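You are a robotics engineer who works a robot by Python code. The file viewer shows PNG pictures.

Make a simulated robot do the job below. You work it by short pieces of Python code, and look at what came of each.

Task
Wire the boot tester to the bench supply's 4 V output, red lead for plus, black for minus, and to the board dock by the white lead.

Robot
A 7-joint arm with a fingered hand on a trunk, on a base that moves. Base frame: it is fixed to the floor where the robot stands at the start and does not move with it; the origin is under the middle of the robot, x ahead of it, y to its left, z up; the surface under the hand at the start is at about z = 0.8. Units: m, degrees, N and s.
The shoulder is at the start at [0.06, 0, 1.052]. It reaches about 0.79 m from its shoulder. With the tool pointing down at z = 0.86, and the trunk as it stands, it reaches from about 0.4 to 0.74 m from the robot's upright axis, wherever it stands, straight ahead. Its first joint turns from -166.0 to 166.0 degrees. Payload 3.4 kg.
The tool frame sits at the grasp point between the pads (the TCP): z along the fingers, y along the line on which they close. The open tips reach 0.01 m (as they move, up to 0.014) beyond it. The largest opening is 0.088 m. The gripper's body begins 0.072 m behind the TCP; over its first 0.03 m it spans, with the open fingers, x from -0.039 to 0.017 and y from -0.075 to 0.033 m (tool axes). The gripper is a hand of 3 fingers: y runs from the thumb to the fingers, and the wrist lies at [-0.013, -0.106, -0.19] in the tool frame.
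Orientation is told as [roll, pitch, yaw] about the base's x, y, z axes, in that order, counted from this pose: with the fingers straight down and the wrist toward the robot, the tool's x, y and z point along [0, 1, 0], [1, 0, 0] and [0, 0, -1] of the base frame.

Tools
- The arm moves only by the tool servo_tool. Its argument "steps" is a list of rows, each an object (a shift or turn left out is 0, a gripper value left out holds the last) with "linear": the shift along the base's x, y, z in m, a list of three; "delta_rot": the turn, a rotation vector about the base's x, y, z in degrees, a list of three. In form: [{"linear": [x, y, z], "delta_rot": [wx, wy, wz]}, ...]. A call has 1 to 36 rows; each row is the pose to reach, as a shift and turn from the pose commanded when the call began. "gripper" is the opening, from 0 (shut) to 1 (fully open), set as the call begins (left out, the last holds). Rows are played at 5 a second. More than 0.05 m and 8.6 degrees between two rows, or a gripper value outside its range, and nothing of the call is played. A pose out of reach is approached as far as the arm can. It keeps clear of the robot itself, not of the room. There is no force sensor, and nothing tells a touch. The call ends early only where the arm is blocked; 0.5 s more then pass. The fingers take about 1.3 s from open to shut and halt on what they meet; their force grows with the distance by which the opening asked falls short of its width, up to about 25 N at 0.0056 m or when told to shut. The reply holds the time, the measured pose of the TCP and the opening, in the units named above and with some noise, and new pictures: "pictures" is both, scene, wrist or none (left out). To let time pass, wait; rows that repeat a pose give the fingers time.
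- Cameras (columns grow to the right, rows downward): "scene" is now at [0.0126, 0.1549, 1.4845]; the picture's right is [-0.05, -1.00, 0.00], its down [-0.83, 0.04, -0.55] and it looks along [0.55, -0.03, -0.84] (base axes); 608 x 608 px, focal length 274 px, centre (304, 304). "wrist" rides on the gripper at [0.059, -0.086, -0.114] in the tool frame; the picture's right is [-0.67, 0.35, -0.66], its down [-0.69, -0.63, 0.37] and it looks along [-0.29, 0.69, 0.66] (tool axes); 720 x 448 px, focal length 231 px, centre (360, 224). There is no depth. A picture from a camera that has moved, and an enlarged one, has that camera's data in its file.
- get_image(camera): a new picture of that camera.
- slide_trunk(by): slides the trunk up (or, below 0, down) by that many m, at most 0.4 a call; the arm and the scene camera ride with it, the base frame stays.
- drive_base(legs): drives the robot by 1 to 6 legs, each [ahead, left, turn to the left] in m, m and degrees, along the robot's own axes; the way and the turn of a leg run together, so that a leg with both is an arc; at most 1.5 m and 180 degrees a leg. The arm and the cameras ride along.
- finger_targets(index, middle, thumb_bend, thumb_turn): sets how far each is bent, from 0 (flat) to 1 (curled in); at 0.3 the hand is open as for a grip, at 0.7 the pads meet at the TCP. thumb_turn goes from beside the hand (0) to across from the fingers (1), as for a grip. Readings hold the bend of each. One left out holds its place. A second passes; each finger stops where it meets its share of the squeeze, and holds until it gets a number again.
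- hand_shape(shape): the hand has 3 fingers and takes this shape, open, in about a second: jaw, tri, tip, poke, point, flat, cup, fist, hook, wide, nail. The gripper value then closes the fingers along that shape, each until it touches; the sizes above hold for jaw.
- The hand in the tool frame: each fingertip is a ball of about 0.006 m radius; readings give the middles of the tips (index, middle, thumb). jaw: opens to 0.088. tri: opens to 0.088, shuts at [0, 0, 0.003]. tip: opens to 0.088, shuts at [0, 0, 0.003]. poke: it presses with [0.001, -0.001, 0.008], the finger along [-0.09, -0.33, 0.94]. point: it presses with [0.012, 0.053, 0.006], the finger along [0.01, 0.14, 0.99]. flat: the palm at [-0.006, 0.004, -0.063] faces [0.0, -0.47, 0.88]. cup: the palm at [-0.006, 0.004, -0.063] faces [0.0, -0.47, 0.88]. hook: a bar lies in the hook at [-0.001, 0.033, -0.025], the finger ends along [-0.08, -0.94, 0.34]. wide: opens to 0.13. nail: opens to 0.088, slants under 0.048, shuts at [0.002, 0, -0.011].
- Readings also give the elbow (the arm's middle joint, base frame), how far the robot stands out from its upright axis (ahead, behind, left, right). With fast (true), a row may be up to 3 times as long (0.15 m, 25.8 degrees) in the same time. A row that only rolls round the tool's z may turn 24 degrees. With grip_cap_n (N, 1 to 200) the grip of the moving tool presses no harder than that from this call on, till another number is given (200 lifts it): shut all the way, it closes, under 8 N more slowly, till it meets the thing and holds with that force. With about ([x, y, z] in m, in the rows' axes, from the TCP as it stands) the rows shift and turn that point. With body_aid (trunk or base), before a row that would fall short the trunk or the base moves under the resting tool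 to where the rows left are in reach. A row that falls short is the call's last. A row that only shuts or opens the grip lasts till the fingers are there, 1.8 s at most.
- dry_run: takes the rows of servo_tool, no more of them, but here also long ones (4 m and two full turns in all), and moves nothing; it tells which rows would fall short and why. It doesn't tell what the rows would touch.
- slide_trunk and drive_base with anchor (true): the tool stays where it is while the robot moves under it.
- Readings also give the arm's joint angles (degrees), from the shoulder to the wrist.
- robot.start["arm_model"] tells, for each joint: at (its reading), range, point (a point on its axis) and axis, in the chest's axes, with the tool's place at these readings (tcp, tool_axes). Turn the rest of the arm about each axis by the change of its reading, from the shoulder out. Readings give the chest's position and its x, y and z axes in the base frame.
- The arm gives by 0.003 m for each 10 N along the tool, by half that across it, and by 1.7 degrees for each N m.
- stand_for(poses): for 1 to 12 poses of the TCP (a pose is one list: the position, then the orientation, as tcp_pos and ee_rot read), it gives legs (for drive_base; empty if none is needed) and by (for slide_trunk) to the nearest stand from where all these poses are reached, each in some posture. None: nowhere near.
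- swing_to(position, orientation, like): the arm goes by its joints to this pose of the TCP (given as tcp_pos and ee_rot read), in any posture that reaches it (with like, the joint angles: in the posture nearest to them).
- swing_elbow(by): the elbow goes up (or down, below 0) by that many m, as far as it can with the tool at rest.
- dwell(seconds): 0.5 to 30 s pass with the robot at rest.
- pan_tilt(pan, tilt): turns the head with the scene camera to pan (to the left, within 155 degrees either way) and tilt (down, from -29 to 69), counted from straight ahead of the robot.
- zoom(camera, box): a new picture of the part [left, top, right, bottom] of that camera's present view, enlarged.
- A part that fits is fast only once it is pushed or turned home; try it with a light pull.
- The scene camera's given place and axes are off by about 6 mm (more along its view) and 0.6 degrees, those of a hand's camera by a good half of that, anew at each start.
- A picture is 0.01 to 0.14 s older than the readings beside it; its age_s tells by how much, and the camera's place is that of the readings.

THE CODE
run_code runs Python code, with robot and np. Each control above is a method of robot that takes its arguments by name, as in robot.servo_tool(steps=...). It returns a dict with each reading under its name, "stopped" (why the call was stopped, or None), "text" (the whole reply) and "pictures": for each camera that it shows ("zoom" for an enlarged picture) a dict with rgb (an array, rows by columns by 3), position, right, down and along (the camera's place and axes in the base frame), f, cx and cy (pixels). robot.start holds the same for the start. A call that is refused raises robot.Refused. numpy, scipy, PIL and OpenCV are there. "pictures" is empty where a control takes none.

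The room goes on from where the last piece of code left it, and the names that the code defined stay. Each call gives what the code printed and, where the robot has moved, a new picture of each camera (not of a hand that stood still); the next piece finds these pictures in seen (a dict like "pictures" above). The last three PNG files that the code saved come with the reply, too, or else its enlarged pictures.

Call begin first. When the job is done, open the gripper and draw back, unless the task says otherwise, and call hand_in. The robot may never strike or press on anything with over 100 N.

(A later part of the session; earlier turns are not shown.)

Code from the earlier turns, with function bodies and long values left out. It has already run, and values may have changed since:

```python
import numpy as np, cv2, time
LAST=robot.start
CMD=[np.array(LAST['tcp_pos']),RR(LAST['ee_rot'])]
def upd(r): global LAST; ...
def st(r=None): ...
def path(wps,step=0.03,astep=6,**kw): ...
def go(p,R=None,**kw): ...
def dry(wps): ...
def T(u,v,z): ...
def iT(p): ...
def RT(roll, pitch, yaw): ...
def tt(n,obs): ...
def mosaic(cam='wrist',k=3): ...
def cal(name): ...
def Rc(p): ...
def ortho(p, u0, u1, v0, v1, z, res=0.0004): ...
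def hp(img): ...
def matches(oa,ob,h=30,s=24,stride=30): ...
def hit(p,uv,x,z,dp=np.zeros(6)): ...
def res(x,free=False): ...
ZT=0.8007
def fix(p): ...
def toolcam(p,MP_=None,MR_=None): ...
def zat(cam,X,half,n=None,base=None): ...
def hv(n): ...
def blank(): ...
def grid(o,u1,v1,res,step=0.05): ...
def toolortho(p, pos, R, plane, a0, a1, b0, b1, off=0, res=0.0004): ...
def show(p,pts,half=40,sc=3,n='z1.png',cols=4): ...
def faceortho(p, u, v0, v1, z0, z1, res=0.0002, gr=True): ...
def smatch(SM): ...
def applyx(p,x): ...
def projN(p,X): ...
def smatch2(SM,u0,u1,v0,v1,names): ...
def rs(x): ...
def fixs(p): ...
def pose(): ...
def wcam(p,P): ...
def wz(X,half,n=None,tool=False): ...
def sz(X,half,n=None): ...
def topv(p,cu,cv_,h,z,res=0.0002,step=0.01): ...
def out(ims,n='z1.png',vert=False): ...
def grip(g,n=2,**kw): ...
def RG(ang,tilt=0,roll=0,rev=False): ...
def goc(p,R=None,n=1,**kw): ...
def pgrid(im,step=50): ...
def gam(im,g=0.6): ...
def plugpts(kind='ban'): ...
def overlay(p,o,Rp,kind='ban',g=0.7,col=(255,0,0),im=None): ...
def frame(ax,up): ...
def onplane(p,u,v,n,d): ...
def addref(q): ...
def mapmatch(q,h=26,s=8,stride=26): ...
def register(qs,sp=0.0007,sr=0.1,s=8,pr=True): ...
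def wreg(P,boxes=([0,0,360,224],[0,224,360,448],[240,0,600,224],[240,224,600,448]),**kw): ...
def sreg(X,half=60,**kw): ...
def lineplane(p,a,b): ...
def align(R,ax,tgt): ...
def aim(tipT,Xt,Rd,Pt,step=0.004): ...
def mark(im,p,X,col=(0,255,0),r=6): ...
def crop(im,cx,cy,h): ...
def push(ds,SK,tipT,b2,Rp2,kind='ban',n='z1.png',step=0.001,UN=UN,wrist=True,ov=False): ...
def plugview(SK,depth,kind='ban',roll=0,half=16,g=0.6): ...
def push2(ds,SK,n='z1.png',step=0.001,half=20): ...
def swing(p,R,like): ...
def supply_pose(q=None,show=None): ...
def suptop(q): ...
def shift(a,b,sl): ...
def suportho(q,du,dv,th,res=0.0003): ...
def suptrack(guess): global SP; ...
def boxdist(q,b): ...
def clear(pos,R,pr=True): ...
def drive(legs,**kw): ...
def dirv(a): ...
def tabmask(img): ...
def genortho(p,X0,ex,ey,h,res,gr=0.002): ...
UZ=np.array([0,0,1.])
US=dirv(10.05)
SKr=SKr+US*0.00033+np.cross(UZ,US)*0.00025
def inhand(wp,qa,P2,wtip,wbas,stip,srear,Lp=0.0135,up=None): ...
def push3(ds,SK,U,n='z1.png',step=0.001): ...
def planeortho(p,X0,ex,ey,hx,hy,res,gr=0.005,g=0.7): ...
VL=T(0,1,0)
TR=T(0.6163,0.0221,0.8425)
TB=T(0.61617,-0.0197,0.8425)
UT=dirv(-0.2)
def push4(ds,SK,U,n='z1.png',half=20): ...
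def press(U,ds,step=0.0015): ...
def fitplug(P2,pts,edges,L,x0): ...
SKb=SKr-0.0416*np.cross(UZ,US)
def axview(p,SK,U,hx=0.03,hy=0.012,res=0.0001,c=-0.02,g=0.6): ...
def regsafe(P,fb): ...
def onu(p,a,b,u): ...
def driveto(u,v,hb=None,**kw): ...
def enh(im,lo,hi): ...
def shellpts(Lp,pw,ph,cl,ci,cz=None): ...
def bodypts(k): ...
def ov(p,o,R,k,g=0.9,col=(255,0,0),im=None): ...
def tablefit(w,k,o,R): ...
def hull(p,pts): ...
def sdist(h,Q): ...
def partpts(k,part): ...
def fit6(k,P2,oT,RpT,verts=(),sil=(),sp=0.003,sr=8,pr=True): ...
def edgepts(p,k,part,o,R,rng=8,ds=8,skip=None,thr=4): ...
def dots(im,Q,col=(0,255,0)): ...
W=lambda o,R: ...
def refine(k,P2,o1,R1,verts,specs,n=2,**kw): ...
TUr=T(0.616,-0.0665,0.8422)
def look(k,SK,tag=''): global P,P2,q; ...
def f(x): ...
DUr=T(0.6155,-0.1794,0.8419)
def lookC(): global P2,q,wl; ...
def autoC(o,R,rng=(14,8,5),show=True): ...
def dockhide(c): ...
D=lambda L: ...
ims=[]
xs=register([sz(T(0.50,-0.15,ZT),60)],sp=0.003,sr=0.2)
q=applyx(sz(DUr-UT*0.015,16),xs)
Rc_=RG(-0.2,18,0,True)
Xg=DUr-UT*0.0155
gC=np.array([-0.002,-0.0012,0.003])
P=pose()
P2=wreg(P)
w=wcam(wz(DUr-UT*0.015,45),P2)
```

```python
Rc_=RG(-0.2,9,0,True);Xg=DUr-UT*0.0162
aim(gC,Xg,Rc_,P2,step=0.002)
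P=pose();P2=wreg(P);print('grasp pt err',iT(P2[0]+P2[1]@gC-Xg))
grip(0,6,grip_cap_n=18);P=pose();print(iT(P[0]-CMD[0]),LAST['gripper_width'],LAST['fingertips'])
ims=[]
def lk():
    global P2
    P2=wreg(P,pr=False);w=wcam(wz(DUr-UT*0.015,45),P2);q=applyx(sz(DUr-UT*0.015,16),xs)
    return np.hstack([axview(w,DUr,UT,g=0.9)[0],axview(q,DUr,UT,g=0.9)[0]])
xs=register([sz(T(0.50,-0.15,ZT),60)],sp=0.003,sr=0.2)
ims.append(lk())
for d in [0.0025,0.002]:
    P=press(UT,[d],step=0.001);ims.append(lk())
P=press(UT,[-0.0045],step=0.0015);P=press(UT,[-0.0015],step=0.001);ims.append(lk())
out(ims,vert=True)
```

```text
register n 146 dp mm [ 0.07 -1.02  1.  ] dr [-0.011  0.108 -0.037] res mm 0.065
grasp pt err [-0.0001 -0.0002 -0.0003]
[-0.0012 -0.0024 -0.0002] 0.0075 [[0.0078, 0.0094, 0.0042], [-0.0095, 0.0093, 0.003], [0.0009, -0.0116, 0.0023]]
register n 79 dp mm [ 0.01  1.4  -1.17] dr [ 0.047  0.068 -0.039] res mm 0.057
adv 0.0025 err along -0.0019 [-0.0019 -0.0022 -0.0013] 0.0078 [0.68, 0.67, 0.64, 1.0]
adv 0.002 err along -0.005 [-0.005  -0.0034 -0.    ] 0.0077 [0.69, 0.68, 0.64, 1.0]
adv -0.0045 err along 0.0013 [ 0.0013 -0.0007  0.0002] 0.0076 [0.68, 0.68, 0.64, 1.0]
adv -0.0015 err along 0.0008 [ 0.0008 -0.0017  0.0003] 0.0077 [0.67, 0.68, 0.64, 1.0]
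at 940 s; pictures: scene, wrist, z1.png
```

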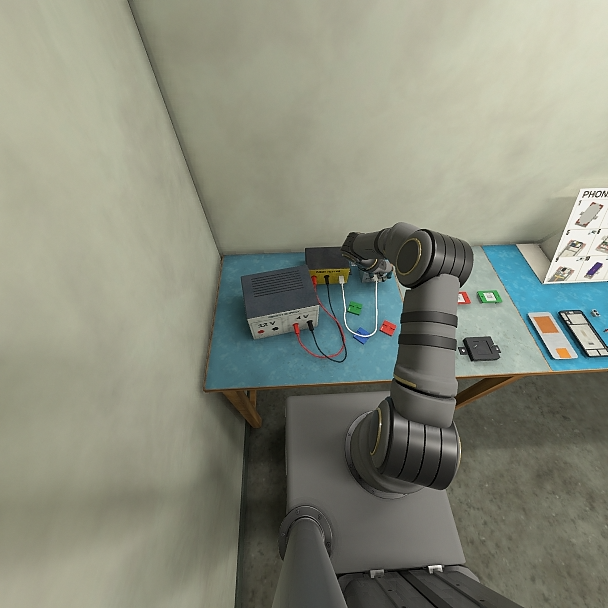

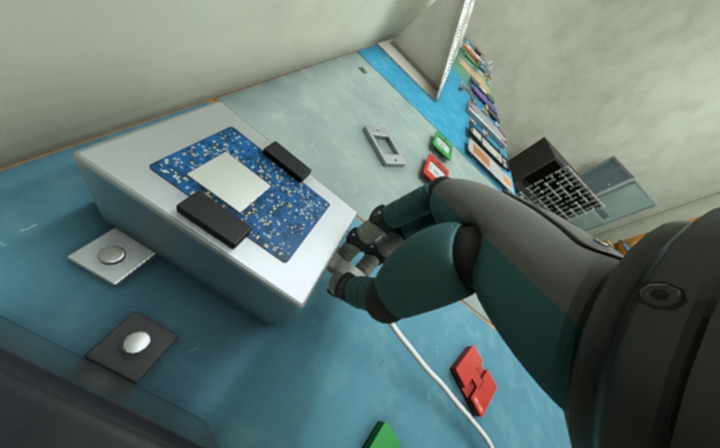

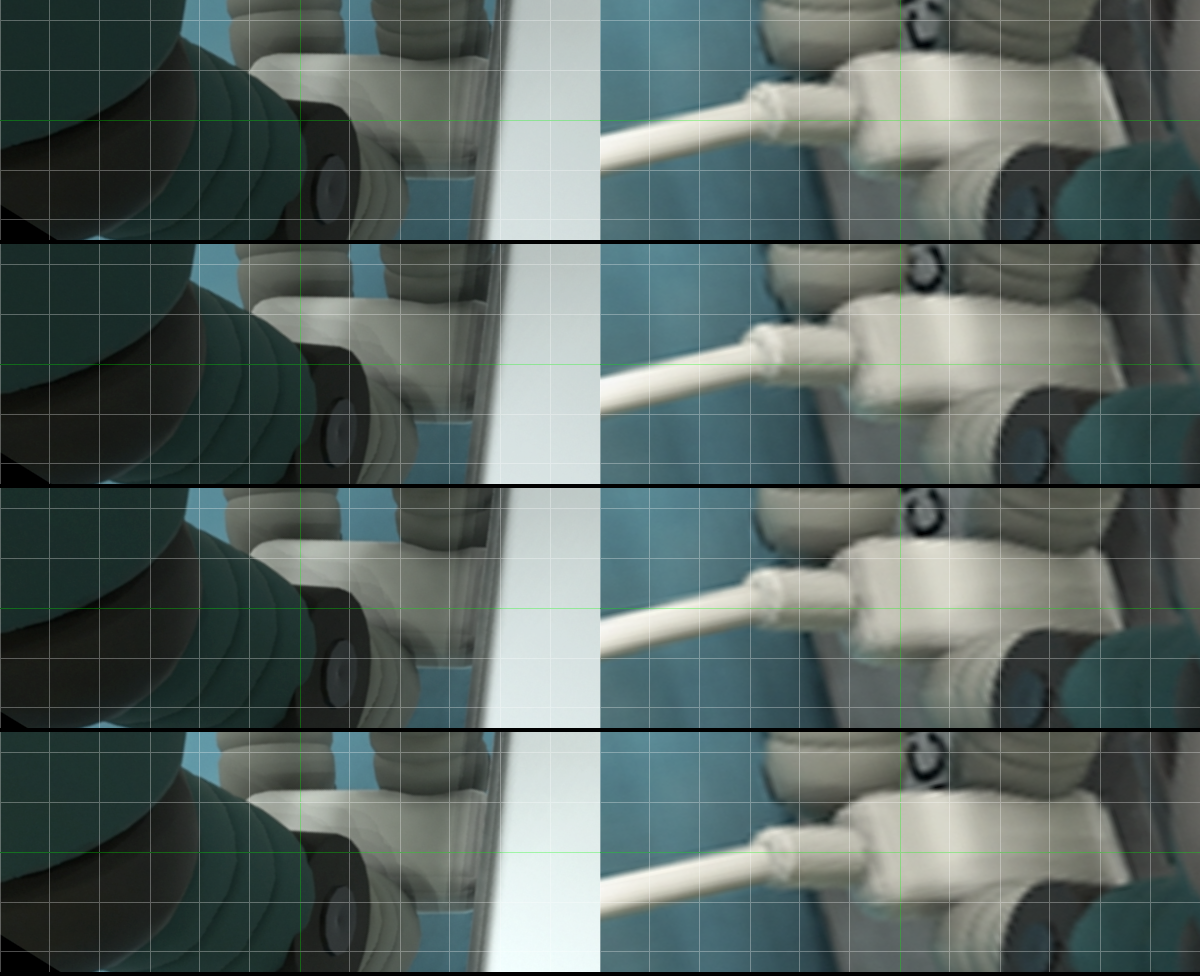

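```python
P=press(UT,[0.002],step=0.001)
grip(0.22,5)
go(CMD[0]+UZ*0.03-UT*0.008,step=0.008)
go(T(0.578,-0.195,0.905),RG(0,22,0,True),step=0.015,astep=4)
P=pose();P2=wreg(P);w=wcam(wz(DUr-UT*0.015,36),P2);iC=axview(w,DUr,UT,g=0.9)[0]
path([(T(0.575,-0.13,0.925),None),(T(0.575,-0.085,0.915),None)],step=0.015)
P=pose();P2=wreg(P);iA=axview(wcam(wz(TUr-UT*0.015,45),P2),TUr,UT,g=0.9)[0]
iB=axview(wcam(wz(TB-UT*0.015,50),P2),TB,UT,g=0.6)[0]
go(T(0.575,-0.04,0.93),step=0.015)
P=pose();P2=wreg(P);iR=axview(wcam(wz(TR-UT*0.015,55),P2),TR,UT,g=0.7)[0]
out([np.hstack([iC,iA]),np.hstack([iB,iR])],vert=True)
```

```text
adv 0.002 err along -0.0003 [-0.0003 -0.0021  0.0001] 0.0077 [0.68, 0.68, 0.64, 1.0]
register n 157 dp mm [-1.42 -1.13  0.18] dr [ 0.007  0.021 -0.003] res mm 0.065
register n 70 dp mm [-0.83 -1.62  1.29] dr [-0.089 -0.007  0.034] res mm 0.073
register n 27 dp mm [ 0.02 -2.16  0.3 ] dr [-0.004  0.07  -0.035] res mm 0.07
at 951 s; pictures: scene, wrist, z1.png
```

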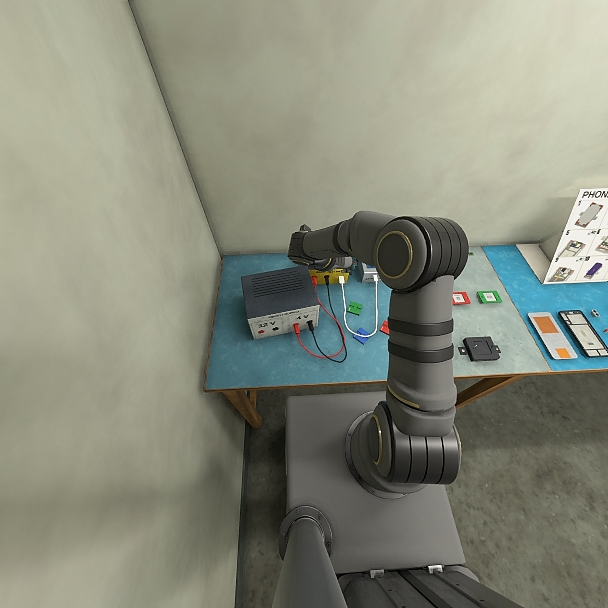

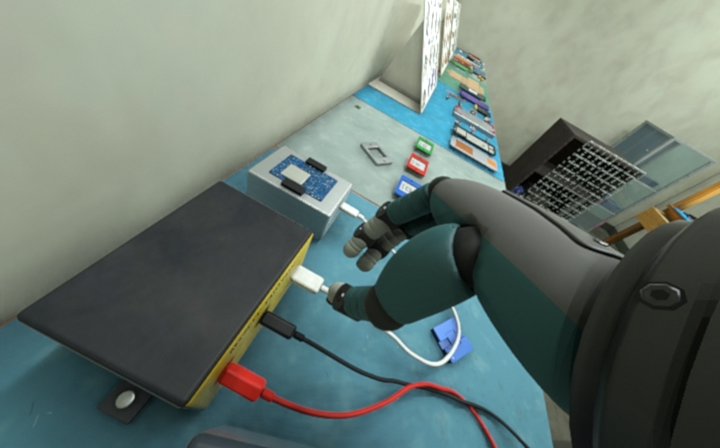

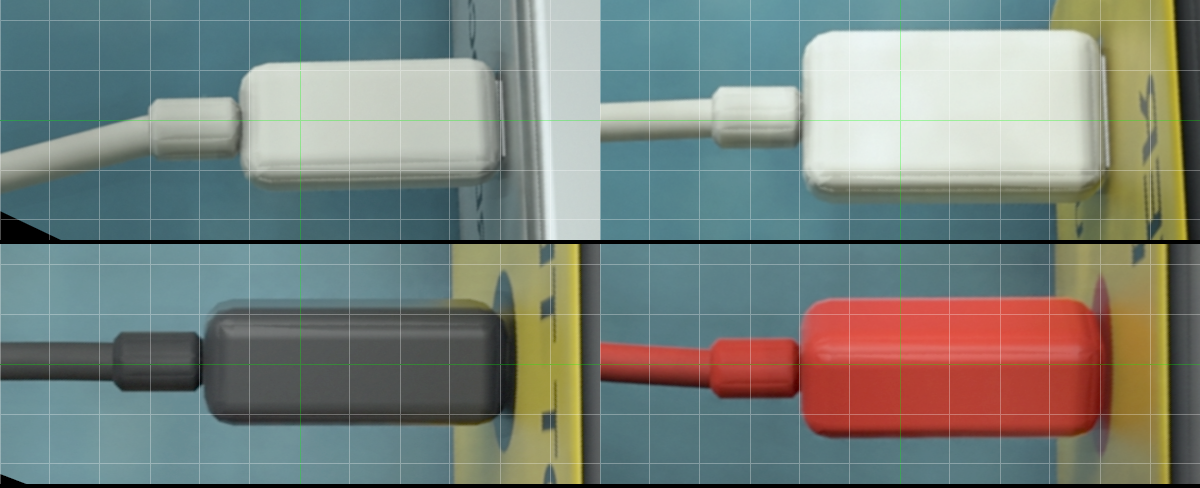

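```python
path([(T(0.55,-0.08,1.0),None),(T(0.48,-0.25,1.10),RT(0,5,-45)),(T(0.42,-0.40,1.14),RT(0,0,-40))],step=0.03,gripper=1.0);st()
upd(robot.dwell(seconds=2))
xs=register([sz(T(0.50,-0.10,ZT),70)],sp=0.003,sr=0.2)
F=applyx(sz(T(0.50,-0.02,ZT+0.02),95),xs)
qs=applyx(sz((SKr+SKb)/2-US*0.02,26),xs);qt=applyx(sz(T(0.61,-0.075,0.84),44),xs)
out([gam(qs['rgb'],0.8),gam(qt['rgb'],0.8)])
Sx=applyx(sz(T(0.51,0.13,0.9275),60),xs)
s_0=fixs(robot.start['pictures']['scene'])
out([topv(Sx,0.51,0.12,0.14,0.9275,0.0005,0.02),topv(s_0,0.51,0.12,0.14,0.9275,0.0005,0.02)],'z2.png')
out([topv(F,0.48,-0.14,0.14,ZT+0.009,0.0005,0.05),topv(s_0,0.48,-0.14,0.14,ZT+0.009,0.0005,0.05)],'z3.png')
```

```text
t 954.9 tcp [0.5359, -0.2207, 1.1391] rot [0.1, 0.0, -19.0] w 0.086 q [55.1, 3.9, 6.0, 100.1, 8.1, 39.7, -13.6] elb [0.1596, -0.055, 1.371]
register n 246 dp mm [ 0.34  0.33 -0.03] dr [-0.001 -0.008  0.011] res mm 0.06
at 957 s; pictures: scene, wrist, z1.png, z2.png, z3.png
```

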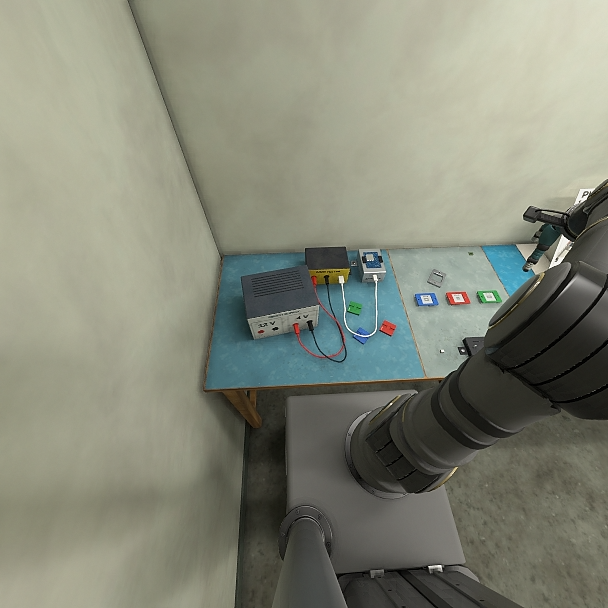

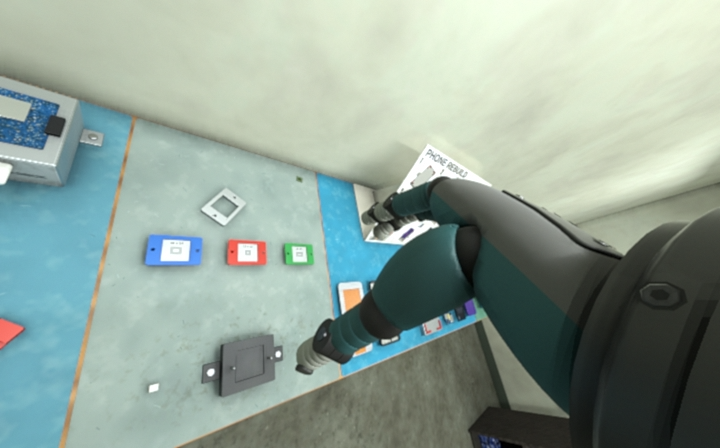

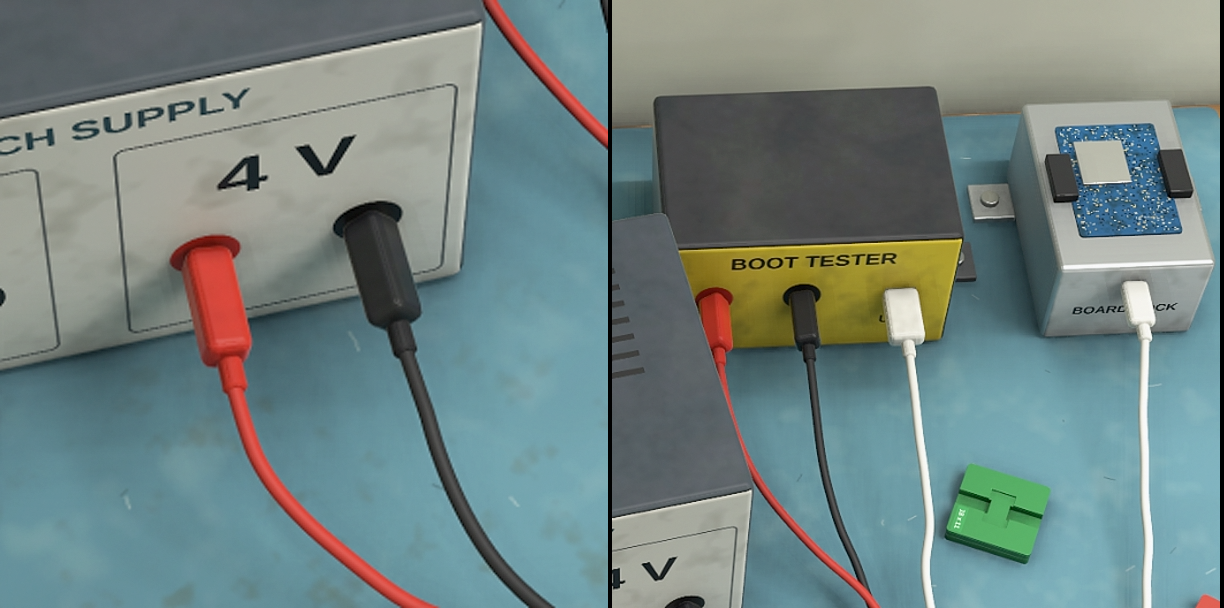

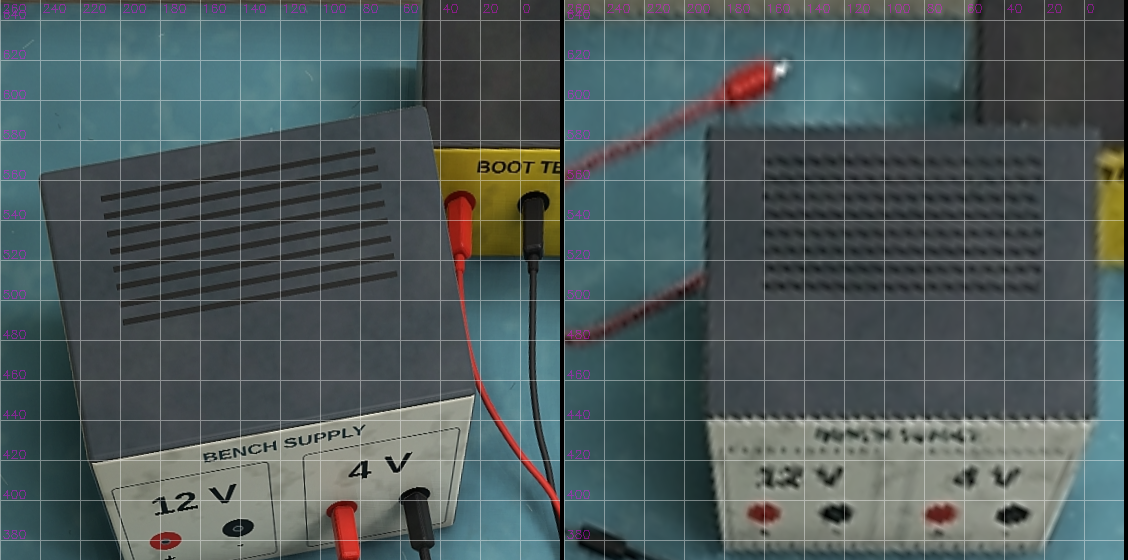

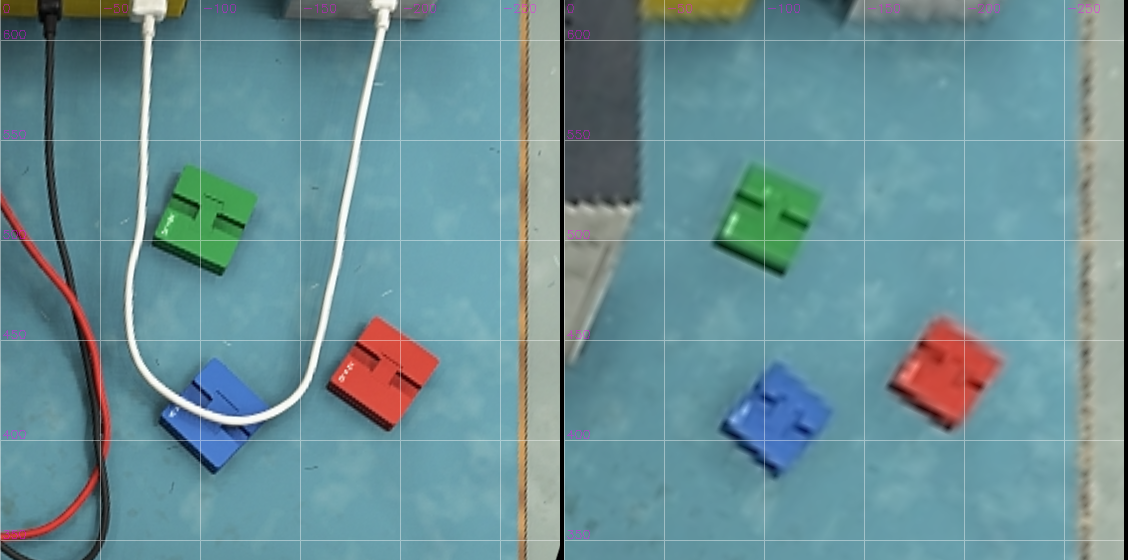

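Request:
hand_in()

```text
Handed in.
```

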